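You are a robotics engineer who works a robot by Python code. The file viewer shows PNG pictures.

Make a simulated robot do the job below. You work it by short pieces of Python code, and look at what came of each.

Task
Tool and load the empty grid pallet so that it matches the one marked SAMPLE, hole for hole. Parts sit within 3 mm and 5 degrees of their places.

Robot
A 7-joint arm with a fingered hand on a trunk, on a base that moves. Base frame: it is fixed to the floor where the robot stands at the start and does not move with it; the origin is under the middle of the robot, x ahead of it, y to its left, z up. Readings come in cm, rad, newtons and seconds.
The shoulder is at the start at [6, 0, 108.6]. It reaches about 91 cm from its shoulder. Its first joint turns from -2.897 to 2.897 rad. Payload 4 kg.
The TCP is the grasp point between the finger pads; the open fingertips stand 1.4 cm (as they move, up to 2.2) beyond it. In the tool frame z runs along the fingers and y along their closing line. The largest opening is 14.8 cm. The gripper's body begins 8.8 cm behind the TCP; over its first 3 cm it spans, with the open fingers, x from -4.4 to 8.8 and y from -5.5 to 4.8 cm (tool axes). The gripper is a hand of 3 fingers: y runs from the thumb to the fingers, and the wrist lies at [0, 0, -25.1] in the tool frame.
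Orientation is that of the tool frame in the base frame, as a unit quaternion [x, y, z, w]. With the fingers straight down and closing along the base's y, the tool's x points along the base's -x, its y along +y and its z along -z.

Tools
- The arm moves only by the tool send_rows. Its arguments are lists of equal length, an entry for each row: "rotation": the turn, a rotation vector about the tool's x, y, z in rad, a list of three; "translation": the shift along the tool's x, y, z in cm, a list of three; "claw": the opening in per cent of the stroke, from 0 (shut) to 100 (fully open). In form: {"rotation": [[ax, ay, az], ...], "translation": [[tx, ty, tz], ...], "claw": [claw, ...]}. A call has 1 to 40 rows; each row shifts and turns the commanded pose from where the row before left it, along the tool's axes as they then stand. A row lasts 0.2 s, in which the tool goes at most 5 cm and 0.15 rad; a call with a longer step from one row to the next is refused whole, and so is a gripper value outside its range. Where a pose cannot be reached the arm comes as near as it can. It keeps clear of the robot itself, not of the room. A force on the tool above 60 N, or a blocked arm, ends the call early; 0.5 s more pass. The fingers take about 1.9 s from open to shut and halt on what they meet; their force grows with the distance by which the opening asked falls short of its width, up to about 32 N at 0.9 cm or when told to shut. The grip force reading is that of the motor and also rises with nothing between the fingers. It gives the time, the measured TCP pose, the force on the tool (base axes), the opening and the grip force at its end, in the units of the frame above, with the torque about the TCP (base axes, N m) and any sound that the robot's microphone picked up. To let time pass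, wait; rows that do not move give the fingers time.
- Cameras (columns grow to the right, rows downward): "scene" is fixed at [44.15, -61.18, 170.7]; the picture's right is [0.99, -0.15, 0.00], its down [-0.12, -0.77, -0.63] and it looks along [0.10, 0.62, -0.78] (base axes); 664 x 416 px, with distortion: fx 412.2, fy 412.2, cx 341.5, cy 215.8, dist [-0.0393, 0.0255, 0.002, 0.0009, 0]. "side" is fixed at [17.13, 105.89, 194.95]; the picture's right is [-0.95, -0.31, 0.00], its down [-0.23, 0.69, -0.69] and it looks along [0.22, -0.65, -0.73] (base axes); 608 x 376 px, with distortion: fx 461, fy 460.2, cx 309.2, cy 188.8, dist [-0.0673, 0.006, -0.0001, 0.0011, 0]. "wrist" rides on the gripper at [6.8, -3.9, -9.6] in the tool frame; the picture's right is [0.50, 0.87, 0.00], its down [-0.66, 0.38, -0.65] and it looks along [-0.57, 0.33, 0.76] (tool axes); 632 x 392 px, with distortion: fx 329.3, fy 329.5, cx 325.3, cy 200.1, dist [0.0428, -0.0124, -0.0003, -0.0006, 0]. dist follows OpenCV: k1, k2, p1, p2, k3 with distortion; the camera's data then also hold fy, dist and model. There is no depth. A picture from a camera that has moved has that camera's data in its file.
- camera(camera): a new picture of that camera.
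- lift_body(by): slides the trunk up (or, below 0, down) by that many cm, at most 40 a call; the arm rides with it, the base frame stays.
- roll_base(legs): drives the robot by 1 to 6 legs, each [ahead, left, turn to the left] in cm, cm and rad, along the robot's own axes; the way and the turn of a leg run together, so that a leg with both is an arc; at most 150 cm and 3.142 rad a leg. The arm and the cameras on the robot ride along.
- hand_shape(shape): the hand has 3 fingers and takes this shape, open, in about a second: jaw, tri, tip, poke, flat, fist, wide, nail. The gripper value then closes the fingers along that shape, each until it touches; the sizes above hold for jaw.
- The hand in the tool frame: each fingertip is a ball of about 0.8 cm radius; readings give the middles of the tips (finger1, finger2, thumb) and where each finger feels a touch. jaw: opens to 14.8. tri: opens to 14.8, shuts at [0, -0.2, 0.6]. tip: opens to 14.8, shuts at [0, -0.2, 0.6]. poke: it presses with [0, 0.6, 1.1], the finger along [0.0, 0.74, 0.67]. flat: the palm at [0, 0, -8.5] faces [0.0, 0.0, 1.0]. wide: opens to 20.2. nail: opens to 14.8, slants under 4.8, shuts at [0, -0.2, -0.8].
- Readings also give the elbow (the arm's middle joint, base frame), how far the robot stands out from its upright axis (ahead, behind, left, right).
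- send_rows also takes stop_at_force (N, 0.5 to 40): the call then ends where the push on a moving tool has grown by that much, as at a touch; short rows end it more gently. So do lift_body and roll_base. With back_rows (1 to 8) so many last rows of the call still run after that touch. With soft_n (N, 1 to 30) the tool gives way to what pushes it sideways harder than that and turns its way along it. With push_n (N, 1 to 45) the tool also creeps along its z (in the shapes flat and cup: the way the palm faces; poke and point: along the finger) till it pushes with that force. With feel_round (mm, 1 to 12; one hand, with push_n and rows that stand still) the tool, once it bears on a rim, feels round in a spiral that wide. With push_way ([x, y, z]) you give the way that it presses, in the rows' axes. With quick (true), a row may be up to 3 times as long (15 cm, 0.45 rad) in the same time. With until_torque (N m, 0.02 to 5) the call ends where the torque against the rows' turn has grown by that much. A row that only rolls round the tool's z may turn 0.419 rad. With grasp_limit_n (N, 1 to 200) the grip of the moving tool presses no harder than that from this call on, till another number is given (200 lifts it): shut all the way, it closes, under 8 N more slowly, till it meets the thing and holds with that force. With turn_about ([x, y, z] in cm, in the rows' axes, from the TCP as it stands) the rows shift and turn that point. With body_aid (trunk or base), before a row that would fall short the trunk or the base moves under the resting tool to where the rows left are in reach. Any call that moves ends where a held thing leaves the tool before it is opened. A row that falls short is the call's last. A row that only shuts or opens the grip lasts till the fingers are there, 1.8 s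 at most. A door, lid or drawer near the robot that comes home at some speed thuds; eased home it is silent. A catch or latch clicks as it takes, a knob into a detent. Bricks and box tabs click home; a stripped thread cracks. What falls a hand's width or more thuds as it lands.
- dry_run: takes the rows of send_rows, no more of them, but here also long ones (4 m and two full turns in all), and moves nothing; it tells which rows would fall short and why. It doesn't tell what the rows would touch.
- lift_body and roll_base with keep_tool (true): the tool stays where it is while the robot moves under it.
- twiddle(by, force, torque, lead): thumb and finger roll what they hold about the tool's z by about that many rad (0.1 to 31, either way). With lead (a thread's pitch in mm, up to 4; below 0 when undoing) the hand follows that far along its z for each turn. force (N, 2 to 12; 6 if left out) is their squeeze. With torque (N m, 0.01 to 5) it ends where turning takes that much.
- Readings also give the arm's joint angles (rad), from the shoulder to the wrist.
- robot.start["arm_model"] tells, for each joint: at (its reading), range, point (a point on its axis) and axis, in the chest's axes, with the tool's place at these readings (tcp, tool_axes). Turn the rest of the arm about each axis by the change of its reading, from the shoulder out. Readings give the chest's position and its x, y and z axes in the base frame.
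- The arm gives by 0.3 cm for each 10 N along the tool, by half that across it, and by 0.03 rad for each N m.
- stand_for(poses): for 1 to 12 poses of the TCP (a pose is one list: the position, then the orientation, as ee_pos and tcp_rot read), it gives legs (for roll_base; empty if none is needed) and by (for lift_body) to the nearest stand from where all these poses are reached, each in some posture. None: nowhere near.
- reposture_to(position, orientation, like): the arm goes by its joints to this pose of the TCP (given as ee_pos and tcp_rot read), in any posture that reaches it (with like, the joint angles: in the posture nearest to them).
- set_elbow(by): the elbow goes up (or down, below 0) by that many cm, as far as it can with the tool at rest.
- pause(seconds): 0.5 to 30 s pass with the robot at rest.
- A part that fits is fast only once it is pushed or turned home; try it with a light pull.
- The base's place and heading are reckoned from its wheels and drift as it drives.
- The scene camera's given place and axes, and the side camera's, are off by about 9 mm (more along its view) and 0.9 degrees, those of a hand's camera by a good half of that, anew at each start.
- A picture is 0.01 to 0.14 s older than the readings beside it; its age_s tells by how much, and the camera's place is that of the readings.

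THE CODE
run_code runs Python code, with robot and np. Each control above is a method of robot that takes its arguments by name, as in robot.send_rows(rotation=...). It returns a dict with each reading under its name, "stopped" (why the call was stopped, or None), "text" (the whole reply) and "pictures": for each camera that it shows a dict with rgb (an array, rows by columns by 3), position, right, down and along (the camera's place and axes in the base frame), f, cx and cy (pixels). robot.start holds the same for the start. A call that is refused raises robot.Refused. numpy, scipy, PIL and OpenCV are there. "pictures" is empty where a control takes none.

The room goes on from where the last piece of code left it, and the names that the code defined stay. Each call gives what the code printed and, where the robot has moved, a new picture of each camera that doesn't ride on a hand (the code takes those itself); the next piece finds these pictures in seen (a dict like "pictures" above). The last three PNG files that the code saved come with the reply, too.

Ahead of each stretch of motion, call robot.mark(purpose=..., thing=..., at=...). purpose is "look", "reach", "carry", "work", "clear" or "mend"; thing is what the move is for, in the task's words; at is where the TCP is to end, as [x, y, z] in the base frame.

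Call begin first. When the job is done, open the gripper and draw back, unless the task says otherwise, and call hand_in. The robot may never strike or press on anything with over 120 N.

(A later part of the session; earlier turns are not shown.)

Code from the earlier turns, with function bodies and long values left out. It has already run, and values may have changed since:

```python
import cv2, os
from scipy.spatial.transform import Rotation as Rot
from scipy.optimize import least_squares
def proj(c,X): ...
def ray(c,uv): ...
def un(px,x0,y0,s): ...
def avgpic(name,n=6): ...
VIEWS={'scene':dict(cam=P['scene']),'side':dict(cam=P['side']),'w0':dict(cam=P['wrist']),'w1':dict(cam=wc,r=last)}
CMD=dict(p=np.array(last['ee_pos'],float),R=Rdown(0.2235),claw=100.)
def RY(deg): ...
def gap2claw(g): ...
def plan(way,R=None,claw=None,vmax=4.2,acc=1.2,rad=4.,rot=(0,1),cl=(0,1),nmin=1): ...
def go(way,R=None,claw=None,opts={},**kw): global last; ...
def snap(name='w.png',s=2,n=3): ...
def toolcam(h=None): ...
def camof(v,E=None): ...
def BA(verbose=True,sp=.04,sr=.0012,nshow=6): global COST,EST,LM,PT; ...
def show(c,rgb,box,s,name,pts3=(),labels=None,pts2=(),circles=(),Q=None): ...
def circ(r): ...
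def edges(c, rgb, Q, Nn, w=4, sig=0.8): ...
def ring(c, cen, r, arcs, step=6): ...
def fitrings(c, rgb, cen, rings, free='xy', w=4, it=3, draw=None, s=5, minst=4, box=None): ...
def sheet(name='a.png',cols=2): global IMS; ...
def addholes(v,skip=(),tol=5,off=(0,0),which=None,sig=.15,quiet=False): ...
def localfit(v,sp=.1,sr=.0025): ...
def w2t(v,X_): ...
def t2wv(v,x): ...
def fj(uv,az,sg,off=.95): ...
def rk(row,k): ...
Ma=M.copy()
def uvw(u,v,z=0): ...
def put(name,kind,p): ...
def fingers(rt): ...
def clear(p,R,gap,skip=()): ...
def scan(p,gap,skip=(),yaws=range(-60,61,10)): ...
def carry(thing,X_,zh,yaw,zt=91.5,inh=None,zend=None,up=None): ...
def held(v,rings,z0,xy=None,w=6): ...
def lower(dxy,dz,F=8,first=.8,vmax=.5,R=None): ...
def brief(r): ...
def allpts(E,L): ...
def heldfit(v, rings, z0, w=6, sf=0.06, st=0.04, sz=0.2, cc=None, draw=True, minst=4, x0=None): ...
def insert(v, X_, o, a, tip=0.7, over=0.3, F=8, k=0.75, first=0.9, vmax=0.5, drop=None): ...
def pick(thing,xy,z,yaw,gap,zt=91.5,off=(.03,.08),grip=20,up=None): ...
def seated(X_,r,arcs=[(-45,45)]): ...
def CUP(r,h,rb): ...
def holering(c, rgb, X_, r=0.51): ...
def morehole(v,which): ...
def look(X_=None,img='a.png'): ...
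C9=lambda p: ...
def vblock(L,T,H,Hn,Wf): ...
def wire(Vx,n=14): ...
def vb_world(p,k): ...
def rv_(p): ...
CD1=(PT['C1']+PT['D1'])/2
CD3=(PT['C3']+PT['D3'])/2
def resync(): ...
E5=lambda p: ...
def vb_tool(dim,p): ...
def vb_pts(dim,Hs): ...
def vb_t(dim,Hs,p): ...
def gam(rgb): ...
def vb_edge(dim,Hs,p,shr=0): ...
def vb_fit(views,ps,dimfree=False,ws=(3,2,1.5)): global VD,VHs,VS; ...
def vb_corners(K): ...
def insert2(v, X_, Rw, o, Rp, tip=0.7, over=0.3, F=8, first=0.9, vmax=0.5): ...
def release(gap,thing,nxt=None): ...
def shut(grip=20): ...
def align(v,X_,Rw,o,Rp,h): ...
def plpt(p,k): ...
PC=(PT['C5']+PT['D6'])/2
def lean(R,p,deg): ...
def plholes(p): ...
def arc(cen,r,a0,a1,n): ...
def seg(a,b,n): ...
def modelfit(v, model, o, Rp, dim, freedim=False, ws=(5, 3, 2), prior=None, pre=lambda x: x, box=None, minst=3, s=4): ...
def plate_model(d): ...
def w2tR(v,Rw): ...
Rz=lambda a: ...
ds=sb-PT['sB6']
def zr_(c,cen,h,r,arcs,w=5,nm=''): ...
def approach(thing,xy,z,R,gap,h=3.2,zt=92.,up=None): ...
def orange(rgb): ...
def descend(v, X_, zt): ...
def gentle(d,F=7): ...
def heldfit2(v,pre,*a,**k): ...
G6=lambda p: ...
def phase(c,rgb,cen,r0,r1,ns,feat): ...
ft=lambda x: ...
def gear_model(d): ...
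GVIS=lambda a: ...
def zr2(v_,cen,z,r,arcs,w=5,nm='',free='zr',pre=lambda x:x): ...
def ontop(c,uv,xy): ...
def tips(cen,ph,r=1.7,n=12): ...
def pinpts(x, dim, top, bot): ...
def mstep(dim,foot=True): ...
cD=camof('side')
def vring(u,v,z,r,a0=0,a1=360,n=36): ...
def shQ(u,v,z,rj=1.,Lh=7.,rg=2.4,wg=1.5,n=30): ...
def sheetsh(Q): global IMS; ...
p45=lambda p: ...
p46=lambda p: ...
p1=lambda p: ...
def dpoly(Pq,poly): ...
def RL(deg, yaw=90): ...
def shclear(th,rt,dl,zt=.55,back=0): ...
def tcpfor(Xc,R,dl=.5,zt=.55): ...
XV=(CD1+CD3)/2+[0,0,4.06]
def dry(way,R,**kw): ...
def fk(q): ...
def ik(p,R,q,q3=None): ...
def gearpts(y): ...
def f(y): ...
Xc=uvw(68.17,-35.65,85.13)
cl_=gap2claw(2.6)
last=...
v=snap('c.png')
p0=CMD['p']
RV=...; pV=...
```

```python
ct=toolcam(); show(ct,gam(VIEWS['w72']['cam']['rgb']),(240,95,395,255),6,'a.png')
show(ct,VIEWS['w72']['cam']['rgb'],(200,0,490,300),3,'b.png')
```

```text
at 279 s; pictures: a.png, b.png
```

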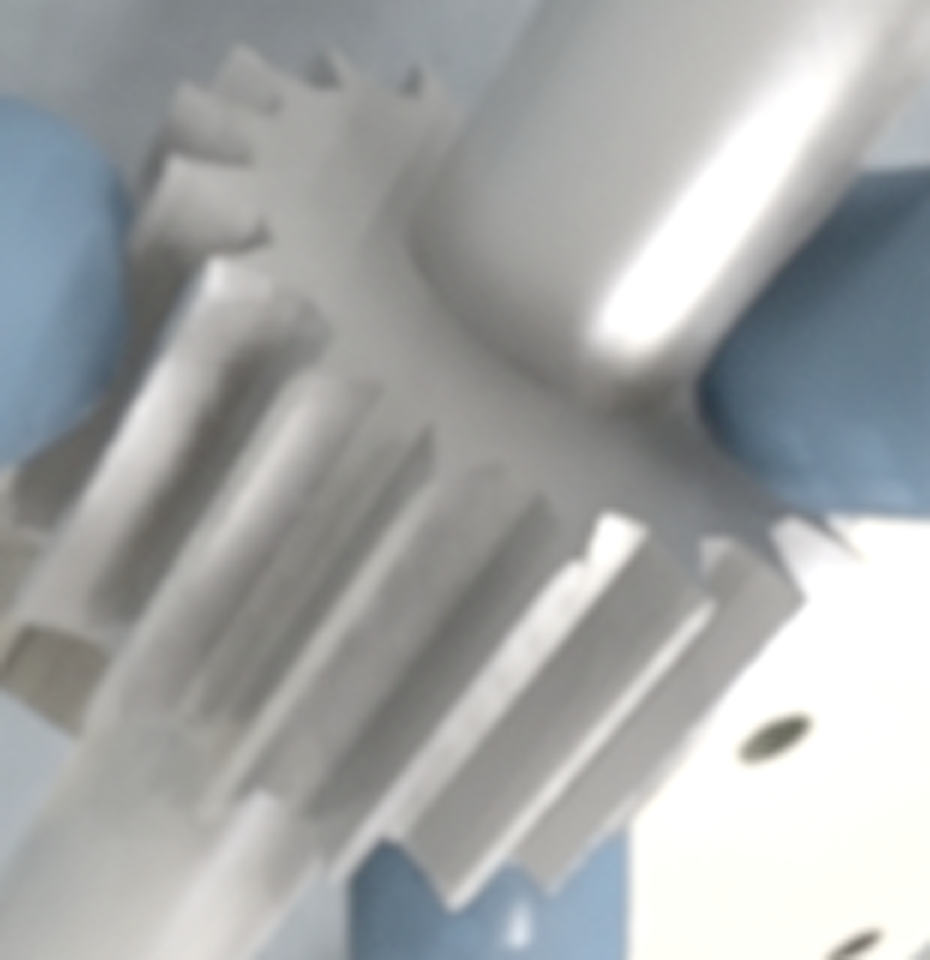

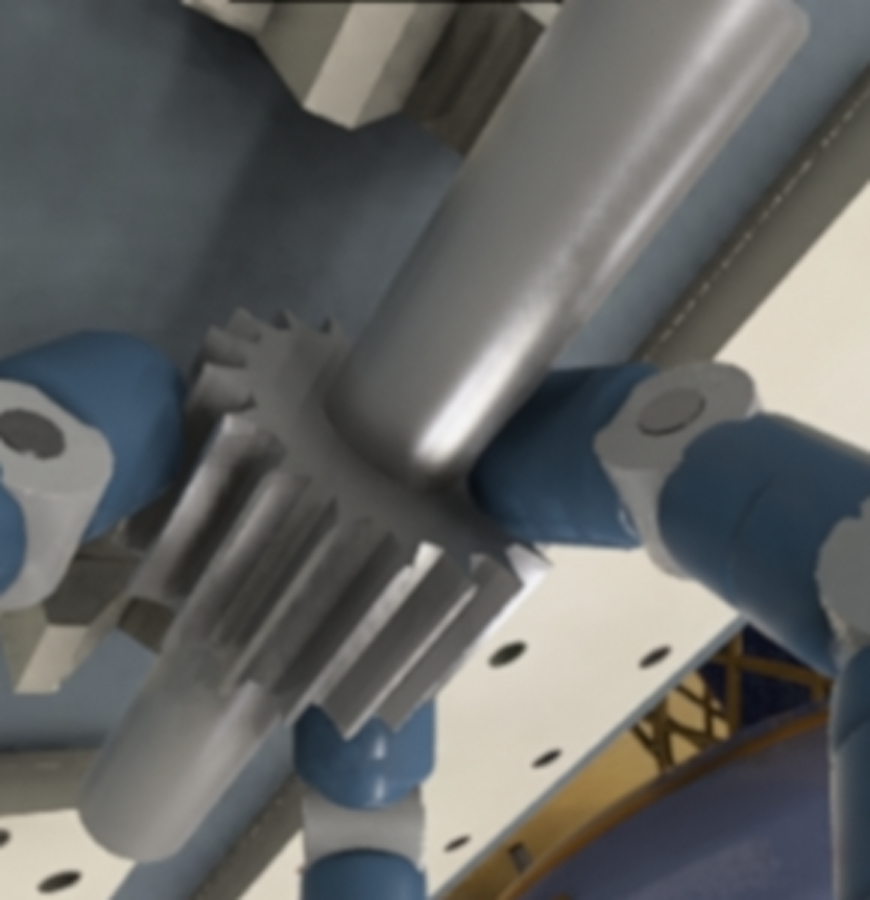

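```python
nearT=un([(420,62),(327,45),(240,42),(180,82),(168,153),(205,255),(302,368),(437,473),(583,560),(718,603),(808,598),(866,560)],240,95,6); kn=np.arange(12)
farT=un([(200,815),(325,885),(452,912),(552,896)],240,95,6); kfT=np.array([7,8,9,10])
silT=un([(555,20),(463,160),(365,330),(790,62),(690,190),(560,350),(150,680),(95,770),(275,725),(195,830)],200,0,3)
def gT(y,rg=2.45,wg=1.375):
    Rm=Rot.from_euler('zy',y[3:5]).as_matrix()   # shaft axis = tool x
    f=lambda k,w: y[:3]+np.c_[w+0*k,-rg*np.cos(y[5]+k*np.pi/9),-rg*np.sin(y[5]+k*np.pi/9)]@Rm.T
    return f(kn,wg),f(kfT,-wg),Rm[:,0]
def f(y):
    A,B,ax=gT(y); d=ray(ct,silT); n=np.cross(d,ax); n/=np.linalg.norm(n,axis=1)[:,None]
    return np.r_[(proj(ct,A)-nearT).ravel(),(proj(ct,B)-farT).ravel(),(np.abs(n@(y[:3]-ct['position']))-y[6])*25,y[0]/.08*.5,y[3]/.02*.5,y[4]/.02*.5]
best=min((least_squares(f,[0,-.3,.6,0,0,np.radians(a0),1.],loss='soft_l1',f_scale=.6) for a0 in (-80,-60,-40)),key=lambda s:s.cost); yT=best.x
print(yT[:3],np.degrees(yT[3:6]),yT[6],best.fun.round(1))
A,B,axT=gT(yT); t=np.linspace(0,2*np.pi,30)
Q=np.vstack([yT[:3]+axT*w+np.c_[0*t,np.cos(t),np.sin(t)]*r_ for w,r_ in ((-6.9,1),(6.9,1),(1.375,1))])
show(ct,VIEWS['w72']['cam']['rgb'],(200,0,490,300),3,'b.png',pts3=np.vstack([A,B]),Q=Q)
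```

```text
[ 0.034 -0.276  0.57 ] [  0.499  -1.141 -68.281] 0.957157402074566 [ 0.5  0.5 -0.7 -0.8 -0.3  0.4  0.5 -0.1  0.4 -0.   0.9 -0.3  0.   0.1 -0.6  0.8 -0.7 -0.  -0.9 -0.2  0.8  0.5  0.6  0.6 -0.4  0.7  0.6 -0.1  0.3
 -0.4  0.3 -0.3 -0.2  1.2 -0.1  1.8  1.4 -0.2 -0.6 -1.  -0.1 -0.1  0.2  0.2 -0.5]
at 279 s; pictures: b.png
```

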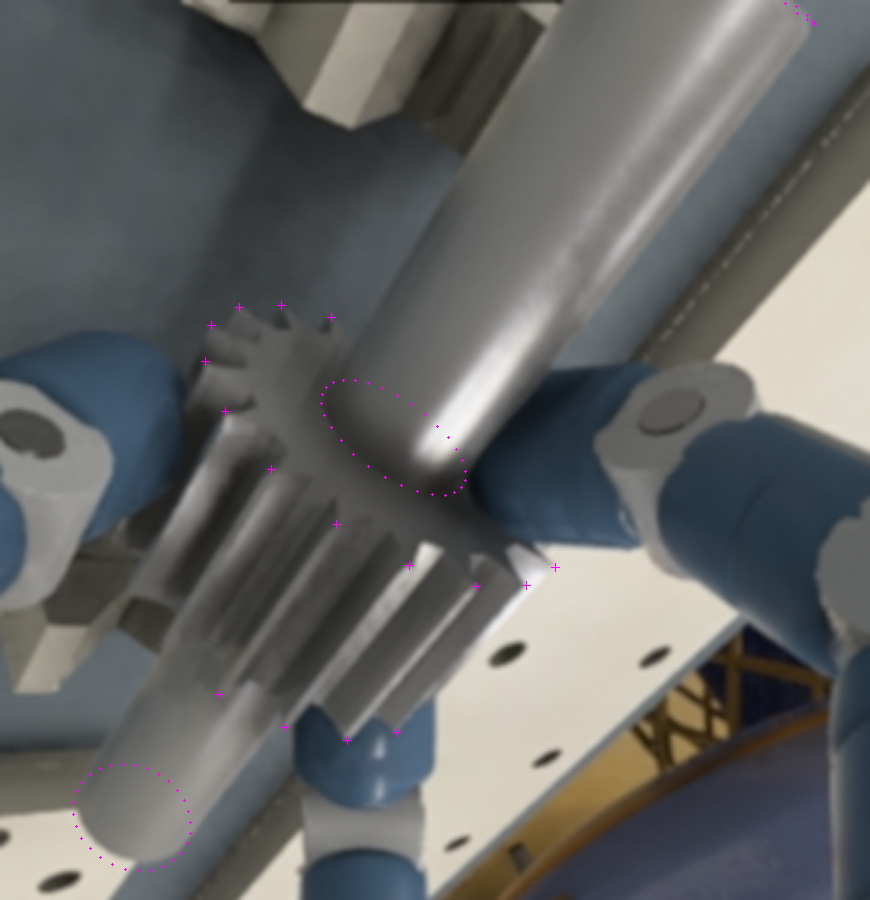

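```python
RV=RL(39); pV=XV-RV@yT[:3]; hV=pV+[0,0,2.0]; p0=CMD['p']
go([[p0[0],p0[1],94.3],[hV[0],hV[1],94.3],hV],RV,rad=[3,2],acc=.8,vmax=3.4,rot=(.3,.85))
v=look(XV); print(last['text'])
```

```text
t 284.6  ee [58.63 30.44 91.58] err [-0.11  0.03  0.1 ] [ 1. -0.  1.] F [0.6, 0.0, -6.6] gap 4.17 grip 15.7
local w73 2 [-0.02 -0.06 -0.01 -0.43  0.01  0.62] max px 0.01
local w73 2 [-0.02 -0.06 -0.01 -0.43  0.01  0.62] max px 0.01
w73 target in tool [ 0.018 -1.597  2.187]
time: 284.6
ee_pos: [58.63, 30.44, 91.58]
tcp_rot: [0.738, -0.587, -0.208, 0.261]
ft_force: [0.6, 0.0, -6.6]
torque: [0.0, -0.04, -0.01]
finger_gap: 4.17
finger_force: 15.7
shape: jaw
fingertips: [[1.92, 1.13, 0.4], [-1.98, 1.13, 0.5], [-0.04, -3.03, 0.65]]
touch: [[1.6, 0.87, 0.52], [-1.64, 0.85, 0.53], [-0.07, -2.82, 0.51]]
joint angles: [-0.138, 1.395, 1.23, 0.803, -0.67, 1.883, -2.201]
elbow: [56.62, 6.3, 113.46]
joints allow a turn about the tool's z of: [5.585, -0.873]
trunk travel left (down, up): [-52.3, 6.7]
robot x, y, heading: [20.89, -9.83, 0.223]
stands out: [68.0, 31.7, 37.0, 32.3]
chest position: [20.95, -9.82, 108.8]
chest axes: [[0.9751, 0.2218, -0.0005], [-0.2218, 0.9751, -0.0004], [0.0004, 0.0005, 1.0]]
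at 285 s; pictures: scene, side, a.png
```

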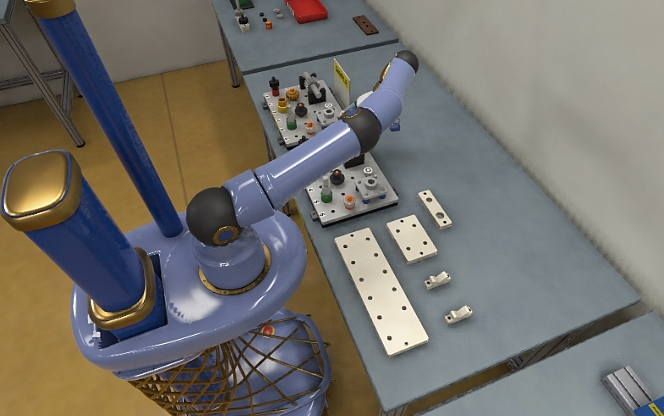

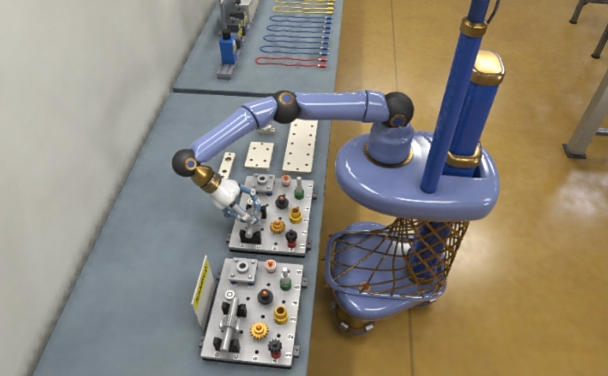

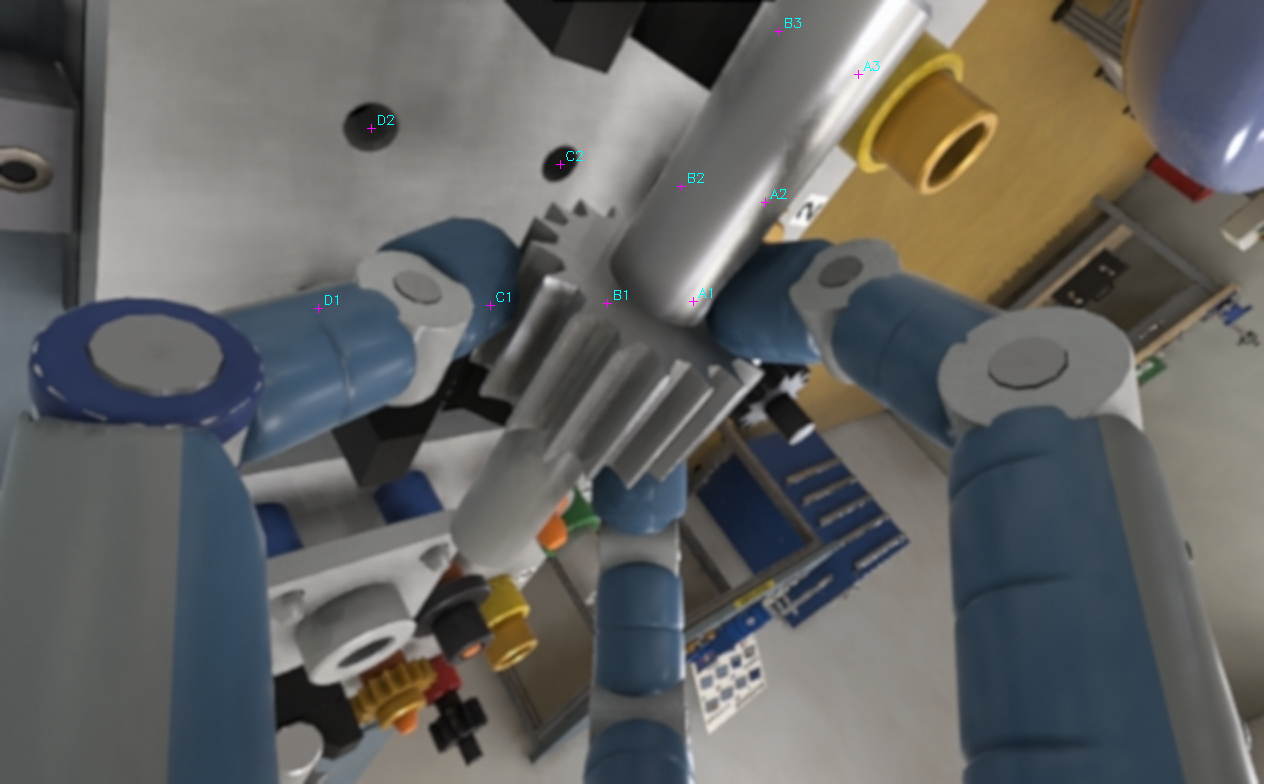

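```python
IMS=[]
g0=cv2.cvtColor(VIEWS['w72']['cam']['rgb'],cv2.COLOR_RGB2GRAY); g1=cv2.cvtColor(VIEWS['w73']['cam']['rgb'],cv2.COLOR_RGB2GRAY)
show(ct,gam(VIEWS['w73']['cam']['rgb']),(240,95,395,255),6,'a.png',pts3=np.vstack(gT(yT)[:2]))
c=camof('w73')
ears=[C_+uvw(a,b,4.6) for C_ in (CD1,CD3) for a in (-3,-1.95,1.95,3) for b in (-.78,.78)]
show(c,gam(c['rgb']),(140,0,490,300),3,'b.png',pts3=ears)
```

```text
at 285 s; pictures: a.png, b.png
```

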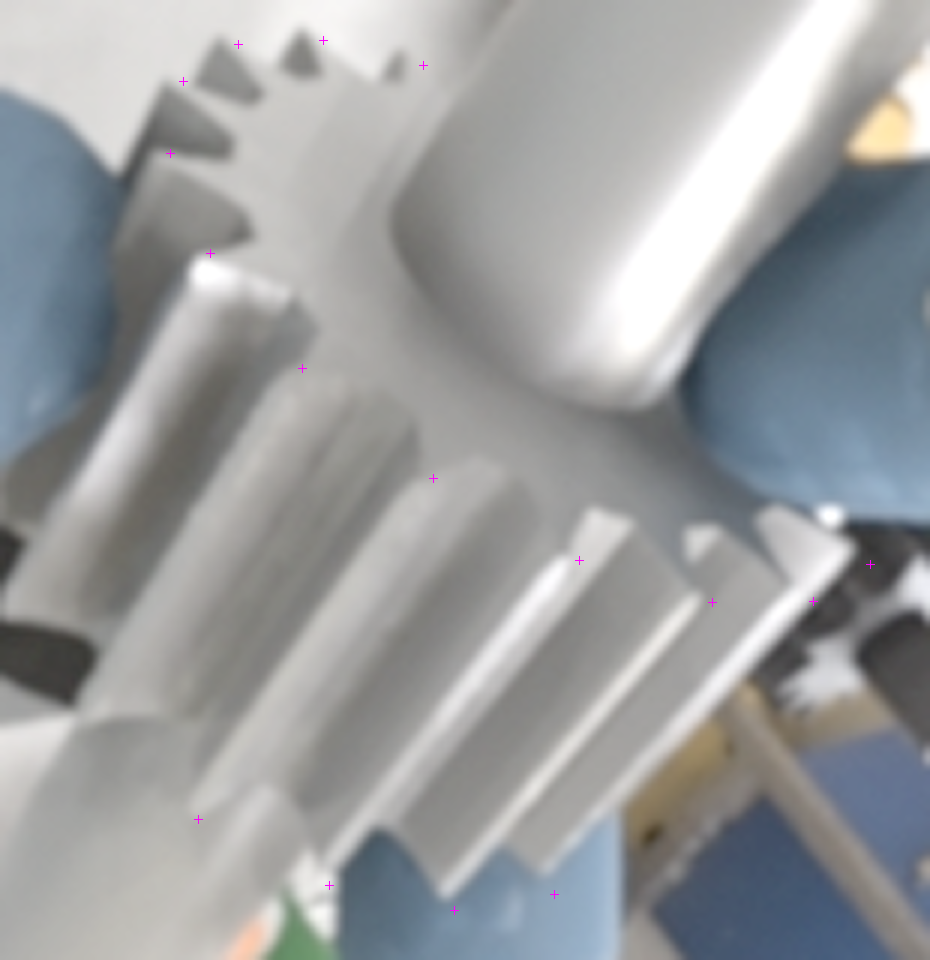

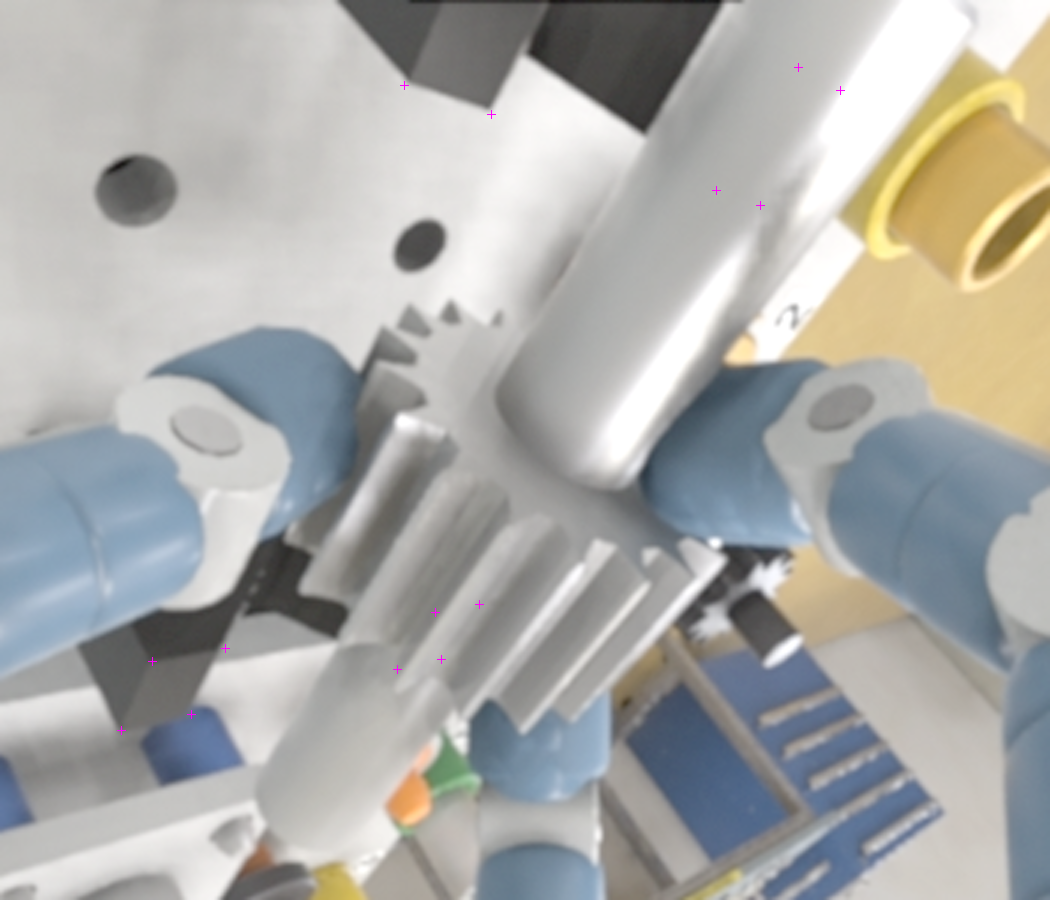

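```python
o=yT[:3]+[-.01,-.09,.03]; tg=w2t('w73',XV); dn=w2t('w73',XV-[0,0,1])-tg
sh=insert('w73',XV,o,dn,tip=0,F=6.5,first=.6,over=.45,vmax=.35)
v=snap('c.png'); print(v,last['text'])
```

```text
side [-0.01  0.03  0.03] turn deg [0. 0. 0.] expect 2.01
t 286.8 STOP stopped in row 8: the force on the tool changed by as much as was aske ee [58.64 30.45 89.76] err [-0.05  0.04  0.74] [ 1. -0.  1.] F [1.8, -0.4, -5.2] gap 4.18 grip 16.4
went 1.82 short by 0.19 torque [0.04, 0.0, -0.05]
w74 time: 286.8
ee_pos: [58.64, 30.45, 89.76]
tcp_rot: [0.738, -0.587, -0.208, 0.261]
ft_force: [1.8, -0.4, -5.2]
torque: [0.04, 0.0, -0.05]
finger_gap: 4.18
finger_force: 16.4
shape: jaw
fingertips: [[1.92, 1.13, 0.4], [-1.98, 1.13, 0.5], [-0.04, -3.03, 0.65]]
touch: [[1.63, 0.84, 0.49], [-1.7, 0.93, 0.44], [0.03, -2.81, 0.52]]
joint angles: [-0.138, 1.419, 1.215, 0.81, -0.677, 1.852, -2.213]
elbow: [56.86, 6.52, 112.8]
joints allow a turn about the tool's z of: [5.76, -0.873]
trunk travel left (down, up): [-52.4, 6.6]
robot x, y, heading: [20.89, -9.83, 0.223]
stands out: [68.0, 31.7, 37.1, 32.3]
chest position: [20.96, -9.82, 108.79]
chest axes: [[0.9751, 0.2218, -0.0006], [-0.2218, 0.9751, -0.0003], [0.0005, 0.0005, 1.0]]
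stopped in row 8: the force on the tool changed by as much as was asked; the commanded pose now lies on the row's line, as far along as the tool got
at 287 s; pictures: scene, side, c.png
```

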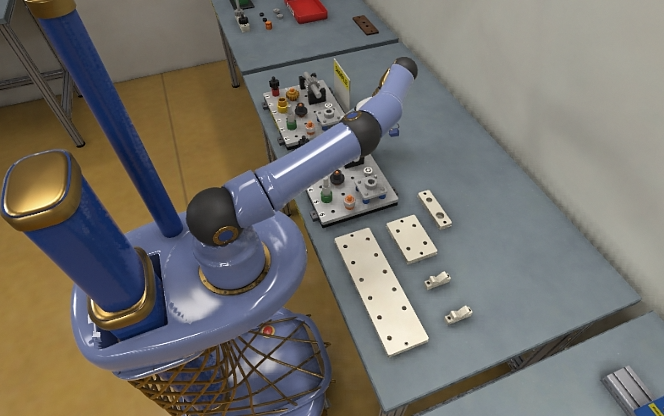

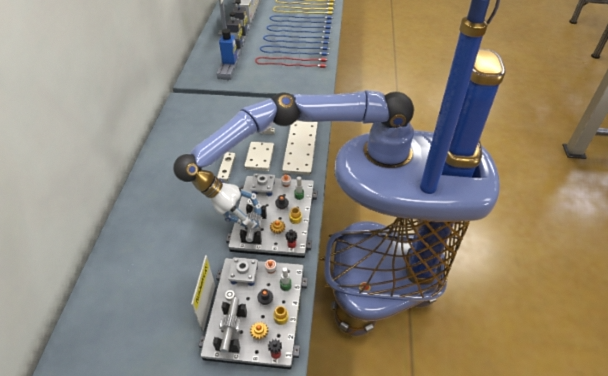

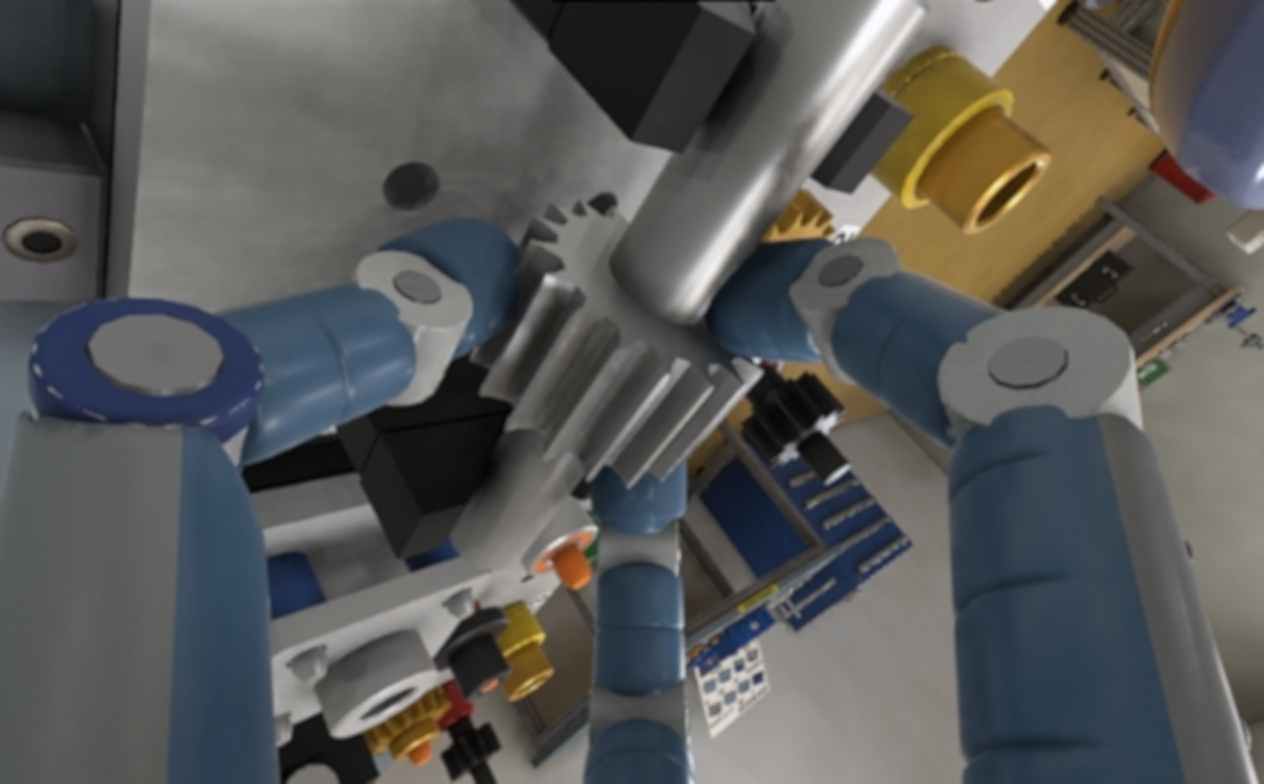

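```python
R=CMD['R']; st_=uvw(.045,0,-.09); t_=(R.T@st_).tolist(); cl_=CMD['claw']
last=robot.send_rows(rotation=[[0,0,0]]*5,translation=[t_]*3+[[0,0,0]]*2,claw=[cl_]*5); CMD['p']=CMD['p']+3*st_; brief(last)
v=look(XV,img='c.png'); print(last['text'])
```

```text
t 287.9  ee [58.75 30.45 89.7 ] err [-0.08  0.01  0.26] [ 1. -0.  1.] F [2.1, 0.4, -0.7] gap 4.17 grip 16.1
local w75 1 [-0.04 -0.04  0.03 -0.14  0.49  0.37] max px 0.02
w75 target in tool [ 0.045 -0.314  0.693]
time: 287.9
ee_pos: [58.75, 30.45, 89.7]
tcp_rot: [0.738, -0.587, -0.208, 0.261]
ft_force: [2.1, 0.4, -0.7]
mean force: [1.37, 0.28, -1.33]
torque: [0.03, -0.05, 0.0]
finger_gap: 4.17
finger_force: 16.1
shape: jaw
fingertips: [[1.92, 1.13, 0.4], [-1.98, 1.13, 0.5], [-0.04, -3.03, 0.65]]
touch: [[1.68, 0.9, 0.54], [-1.66, 0.92, 0.37], [0.04, -2.82, 0.53]]
joint angles: [-0.141, 1.421, 1.211, 0.801, -0.679, 1.855, -2.218]
elbow: [56.79, 6.47, 112.61]
joints allow a turn about the tool's z of: [5.76, -0.873]
trunk travel left (down, up): [-52.4, 6.6]
robot x, y, heading: [20.89, -9.83, 0.223]
stands out: [68.1, 31.7, 37.0, 32.3]
chest position: [20.94, -9.84, 108.8]
chest axes: [[0.9751, 0.2217, -0.0003], [-0.2217, 0.9751, -0.0002], [0.0003, 0.0003, 1.0]]
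at 288 s; pictures: scene, side, c.png
```

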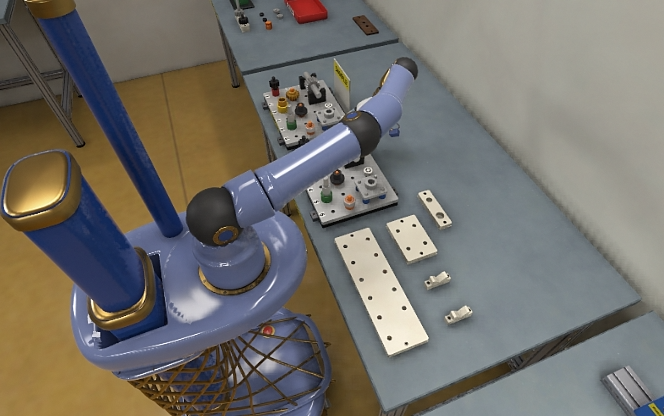

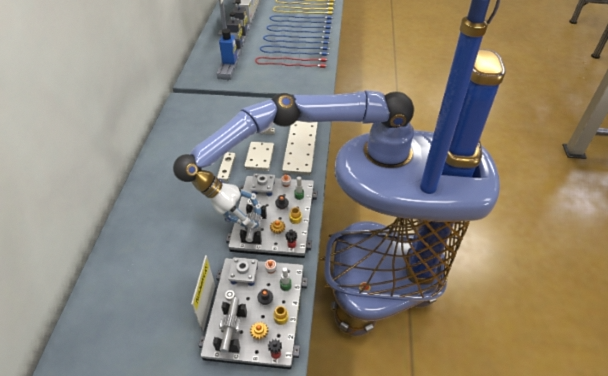

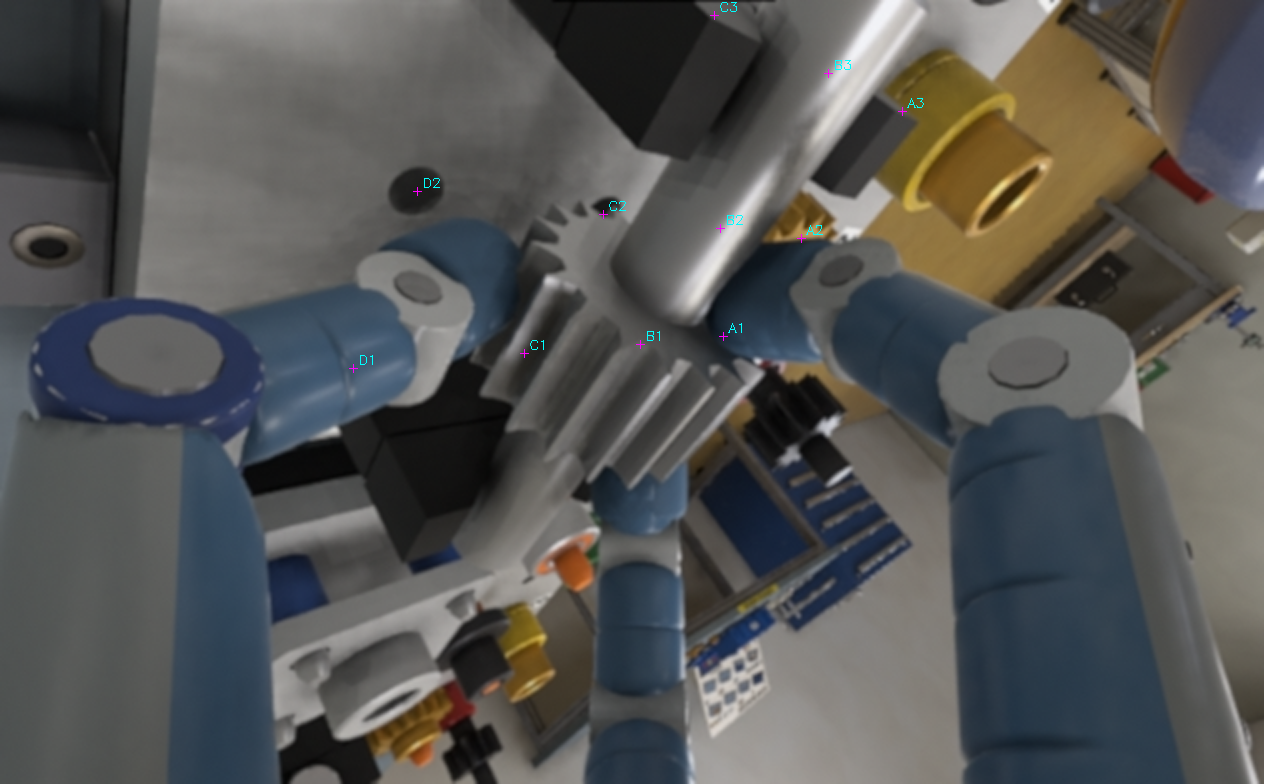

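```python
robot.mark(purpose='clear',thing='long gear shaft in the V blocks',at=uvw(68,5,103).tolist())
cl_=gap2claw(6.05); R=CMD['R']
last=robot.send_rows(rotation=[[0,0,0]]*3,translation=[[0,-.06,0],[0,-.06,0],[0,0,0]],claw=[gap2claw(4.4),cl_,cl_],grasp_limit_n=4)
CMD['p']=CMD['p']+R@[0,-.12,0]; CMD['claw']=cl_; brief(last)
v=look(XV,img='c.png'); print(last['text'])
c=camof(v); xv=XV@Ma; show(c,c['rgb'],(200,0,490,300),3,'b.png',Q=shQ(*xv,rj=.96,Lh=6.85,rg=2.45,wg=1.375,n=50))
```

```text
t 289.9  ee [58.79 30.34 89.48] err [-0.13 -0.12  0.12] [ 1. -0.  1.] F [0.2, 0.0, -0.2] gap 6.08 grip 0.1
local w76 1 [-0.04 -0.07  0.02 -0.34  0.39  0.61] max px 0.02
w76 target in tool [-0.102 -0.172  0.572]
time: 289.9
ee_pos: [58.79, 30.34, 89.48]
tcp_rot: [0.738, -0.587, -0.208, 0.261]
ft_force: [0.2, 0.0, -0.2]
torque: [-0.02, -0.02, 0.02]
finger_gap: 6.08
finger_force: 0.1
shape: jaw
fingertips: [[3.39, 1.89, 0.6], [-3.25, 1.83, 0.55], [-0.03, -3.86, 0.59]]
joint angles: [-0.14, 1.424, 1.21, 0.805, -0.679, 1.85, -2.22]
elbow: [56.89, 6.51, 112.66]
joints allow a turn about the tool's z of: [5.76, -0.873]
trunk travel left (down, up): [-52.4, 6.6]
robot x, y, heading: [20.89, -9.83, 0.223]
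stands out: [68.1, 31.7, 37.6, 32.3]
chest position: [20.92, -9.85, 108.8]
chest axes: [[0.9751, 0.2218, -0.0001], [-0.2218, 0.9751, -0.0001], [0.0001, 0.0002, 1.0]]
at 290 s; pictures: scene, side, c.png, b.png
```

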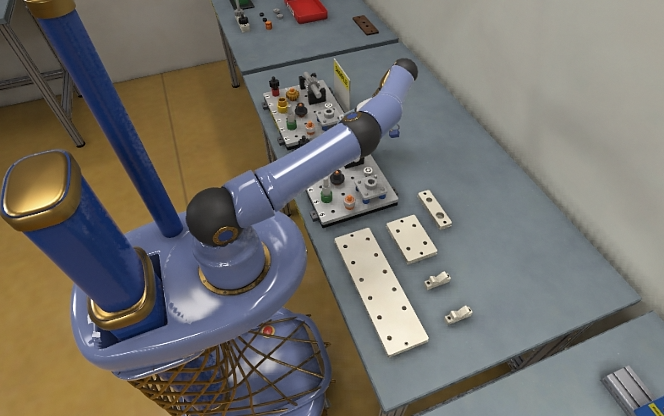

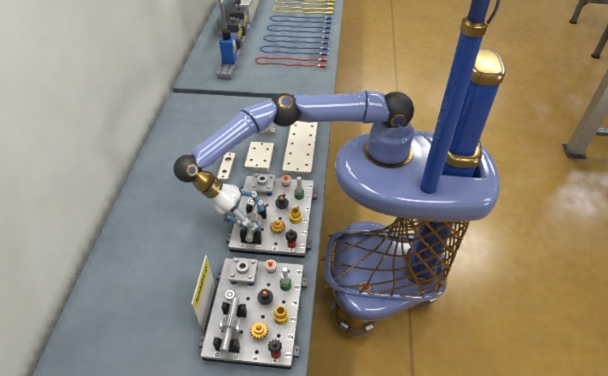

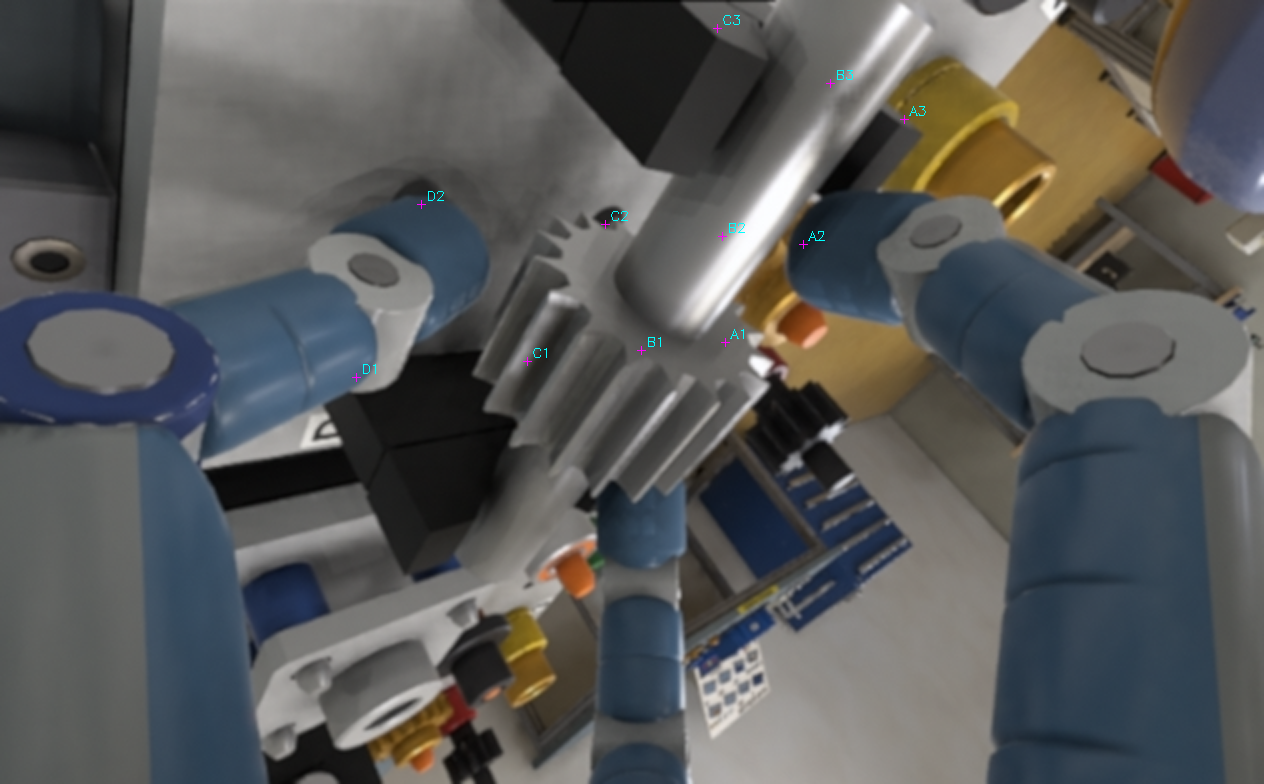

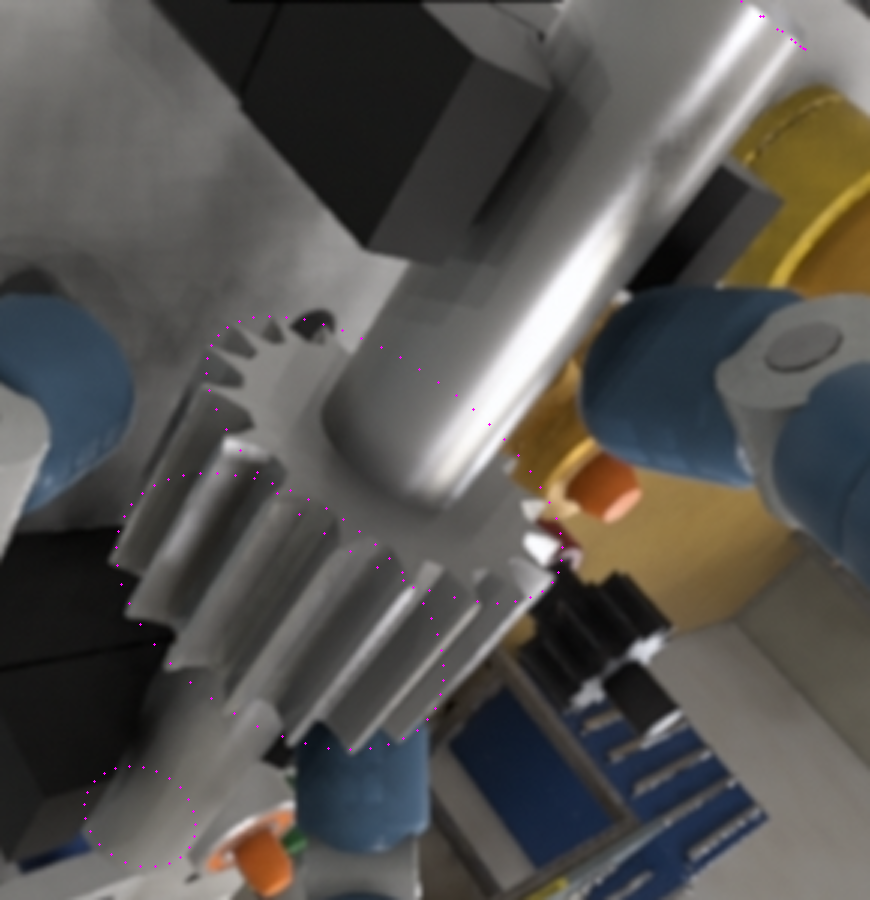

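```python
p0=CMD['p'].copy(); R=CMD['R']; b1=p0-R[:,2]*4.5+R@[0,.04,0]; pe=uvw(67,11,103)
kw=dict(rad=1.5,acc=.5,vmax=2.6,rot=(.2,.9),cl=(.4,1))
rows,_,_,_=plan([b1,pe],RY(80),100,**kw); r=robot.dry_run(**rows); print(r['text'][:200])
assert 'every row is in reach' in r['text']
robot.mark(purpose='clear',thing='long gear shaft in the V blocks',at=pe.tolist())
go([b1,pe],RY(80),100,**kw)
v=look(XV,img='c.png'); print(last['text'])
```

```text
every row is in reach
fingertips at the last pose, as now bent (base frame): [[61.0, 22.2, 102.4], [60.7, 28.9, 102.4], [66.5, 25.9, 102.4]]
t 293.3  ee [ 62.64  25.56 103.08] err [-0.22 -0.1   0.08] [ 3.  6. -3.] F [0.5, -1.0, -0.3] gap 13.76 grip 0.0
local w77 4 [-0.01 -0.03 -0.07 -0.83 -0.14  1.06] max px 0.07
local w77 7 [ 0.01 -0.02 -0.06 -1.37  0.24  0.98] max px 0.35
w77 target in tool [-4.961  3.775 14.169]
time: 293.3
ee_pos: [62.64, 25.56, 103.08]
tcp_rot: [0.724, -0.69, -0.003, 0.001]
ft_force: [0.5, -1.0, -0.3]
torque: [0.04, 0.03, -0.03]
finger_gap: 13.76
finger_force: 0.0
shape: jaw
fingertips: [[7.13, 4.02, 0.61], [-7.1, 3.97, 0.63], [0.02, -8.0, 0.55]]
joint angles: [0.237, 0.846, 1.312, 1.506, -0.817, 1.421, -1.859]
elbow: [52.67, -5.78, 130.17]
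joints allow a turn about the tool's z of: [5.411, -1.396]
trunk travel left (down, up): [-52.4, 6.6]
robot x, y, heading: [20.89, -9.83, 0.223]
stands out: [57.5, 31.7, 34.1, 32.3]
chest position: [20.92, -9.85, 108.77]
chest axes: [[0.9751, 0.2218, -0.0001], [-0.2218, 0.9751, -0.0001], [0.0001, 0.0002, 1.0]]
at 293 s; pictures: scene, side, c.png
```

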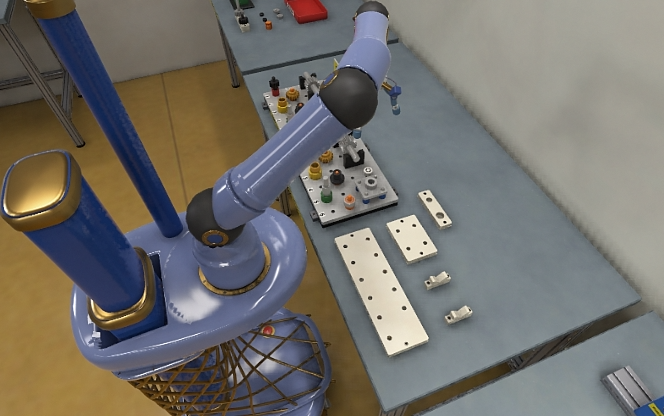

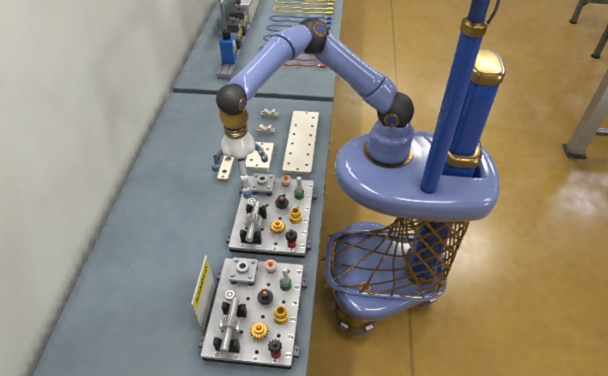

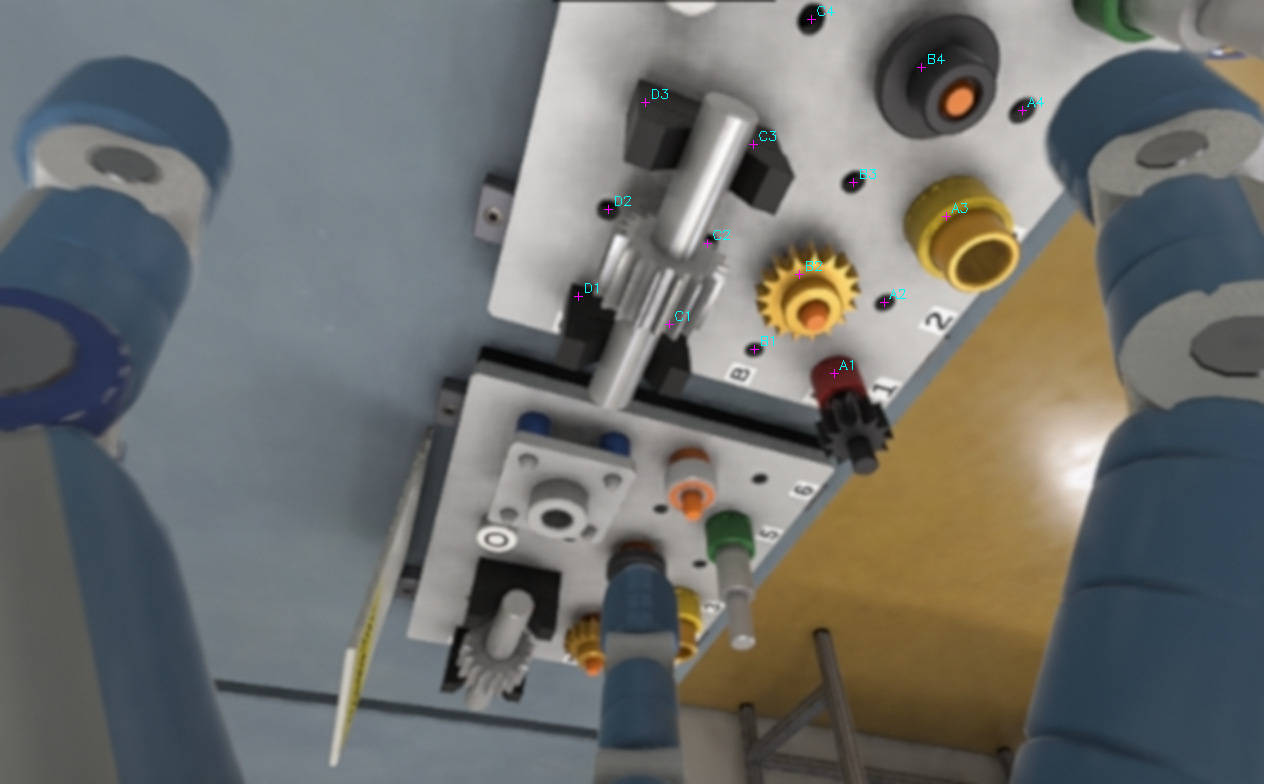

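```python
c=camof('w77'); off=PT['sA1']+ds*.5-PT['A1']
def outl(o):
    L=[shQ(*((XV+o)@Ma),rj=.96,Lh=6.85,rg=2.45,wg=1.375,n=24)]
    for k,rs in (('A1',[(91.7,.6),(90.2,1.69)]),('A5',[(93.35,.7),(90.1,1.08)]),('A3',[(88.9,1.45)]),('B4',[(89.0,1.15)]),('B2',[(88.1,1.3)]),('B6',[(87.6,1.55)]),('D4',[(86.15,1.3)])):
        for z,r_ in rs: L.append(arc(np.r_[(PT[k]+o)[:2],z],r_,0,360,18)[0])
    L.append(arc(np.r_[(PC+o)[:2],89.3],1.7,0,360,18)[0])
    return np.vstack(L)
Q=np.vstack([outl(0*off),outl(off)])
show(c,c['rgb'],(200,0,530,365),3,'a.png',Q=Q)
sdn=avgpic('side',24); IMS=[]
IMS.append(show(cD,sdn['rgb'],(220,165,320,265),7,None,Q=Q)); IMS.append(show(cD,sdn['rgb'],(195,250,315,370),6,None,Q=Q)); sheet('b.png',2)
show(c,c['rgb'],(210,270,300,362),9,'c.png',Q=Q,pts3=[PT[k]+ds*.5 for k in ('sC4','sB5','sA6','sA4')])
```

```text
at 293 s; pictures: a.png, b.png, c.png
```

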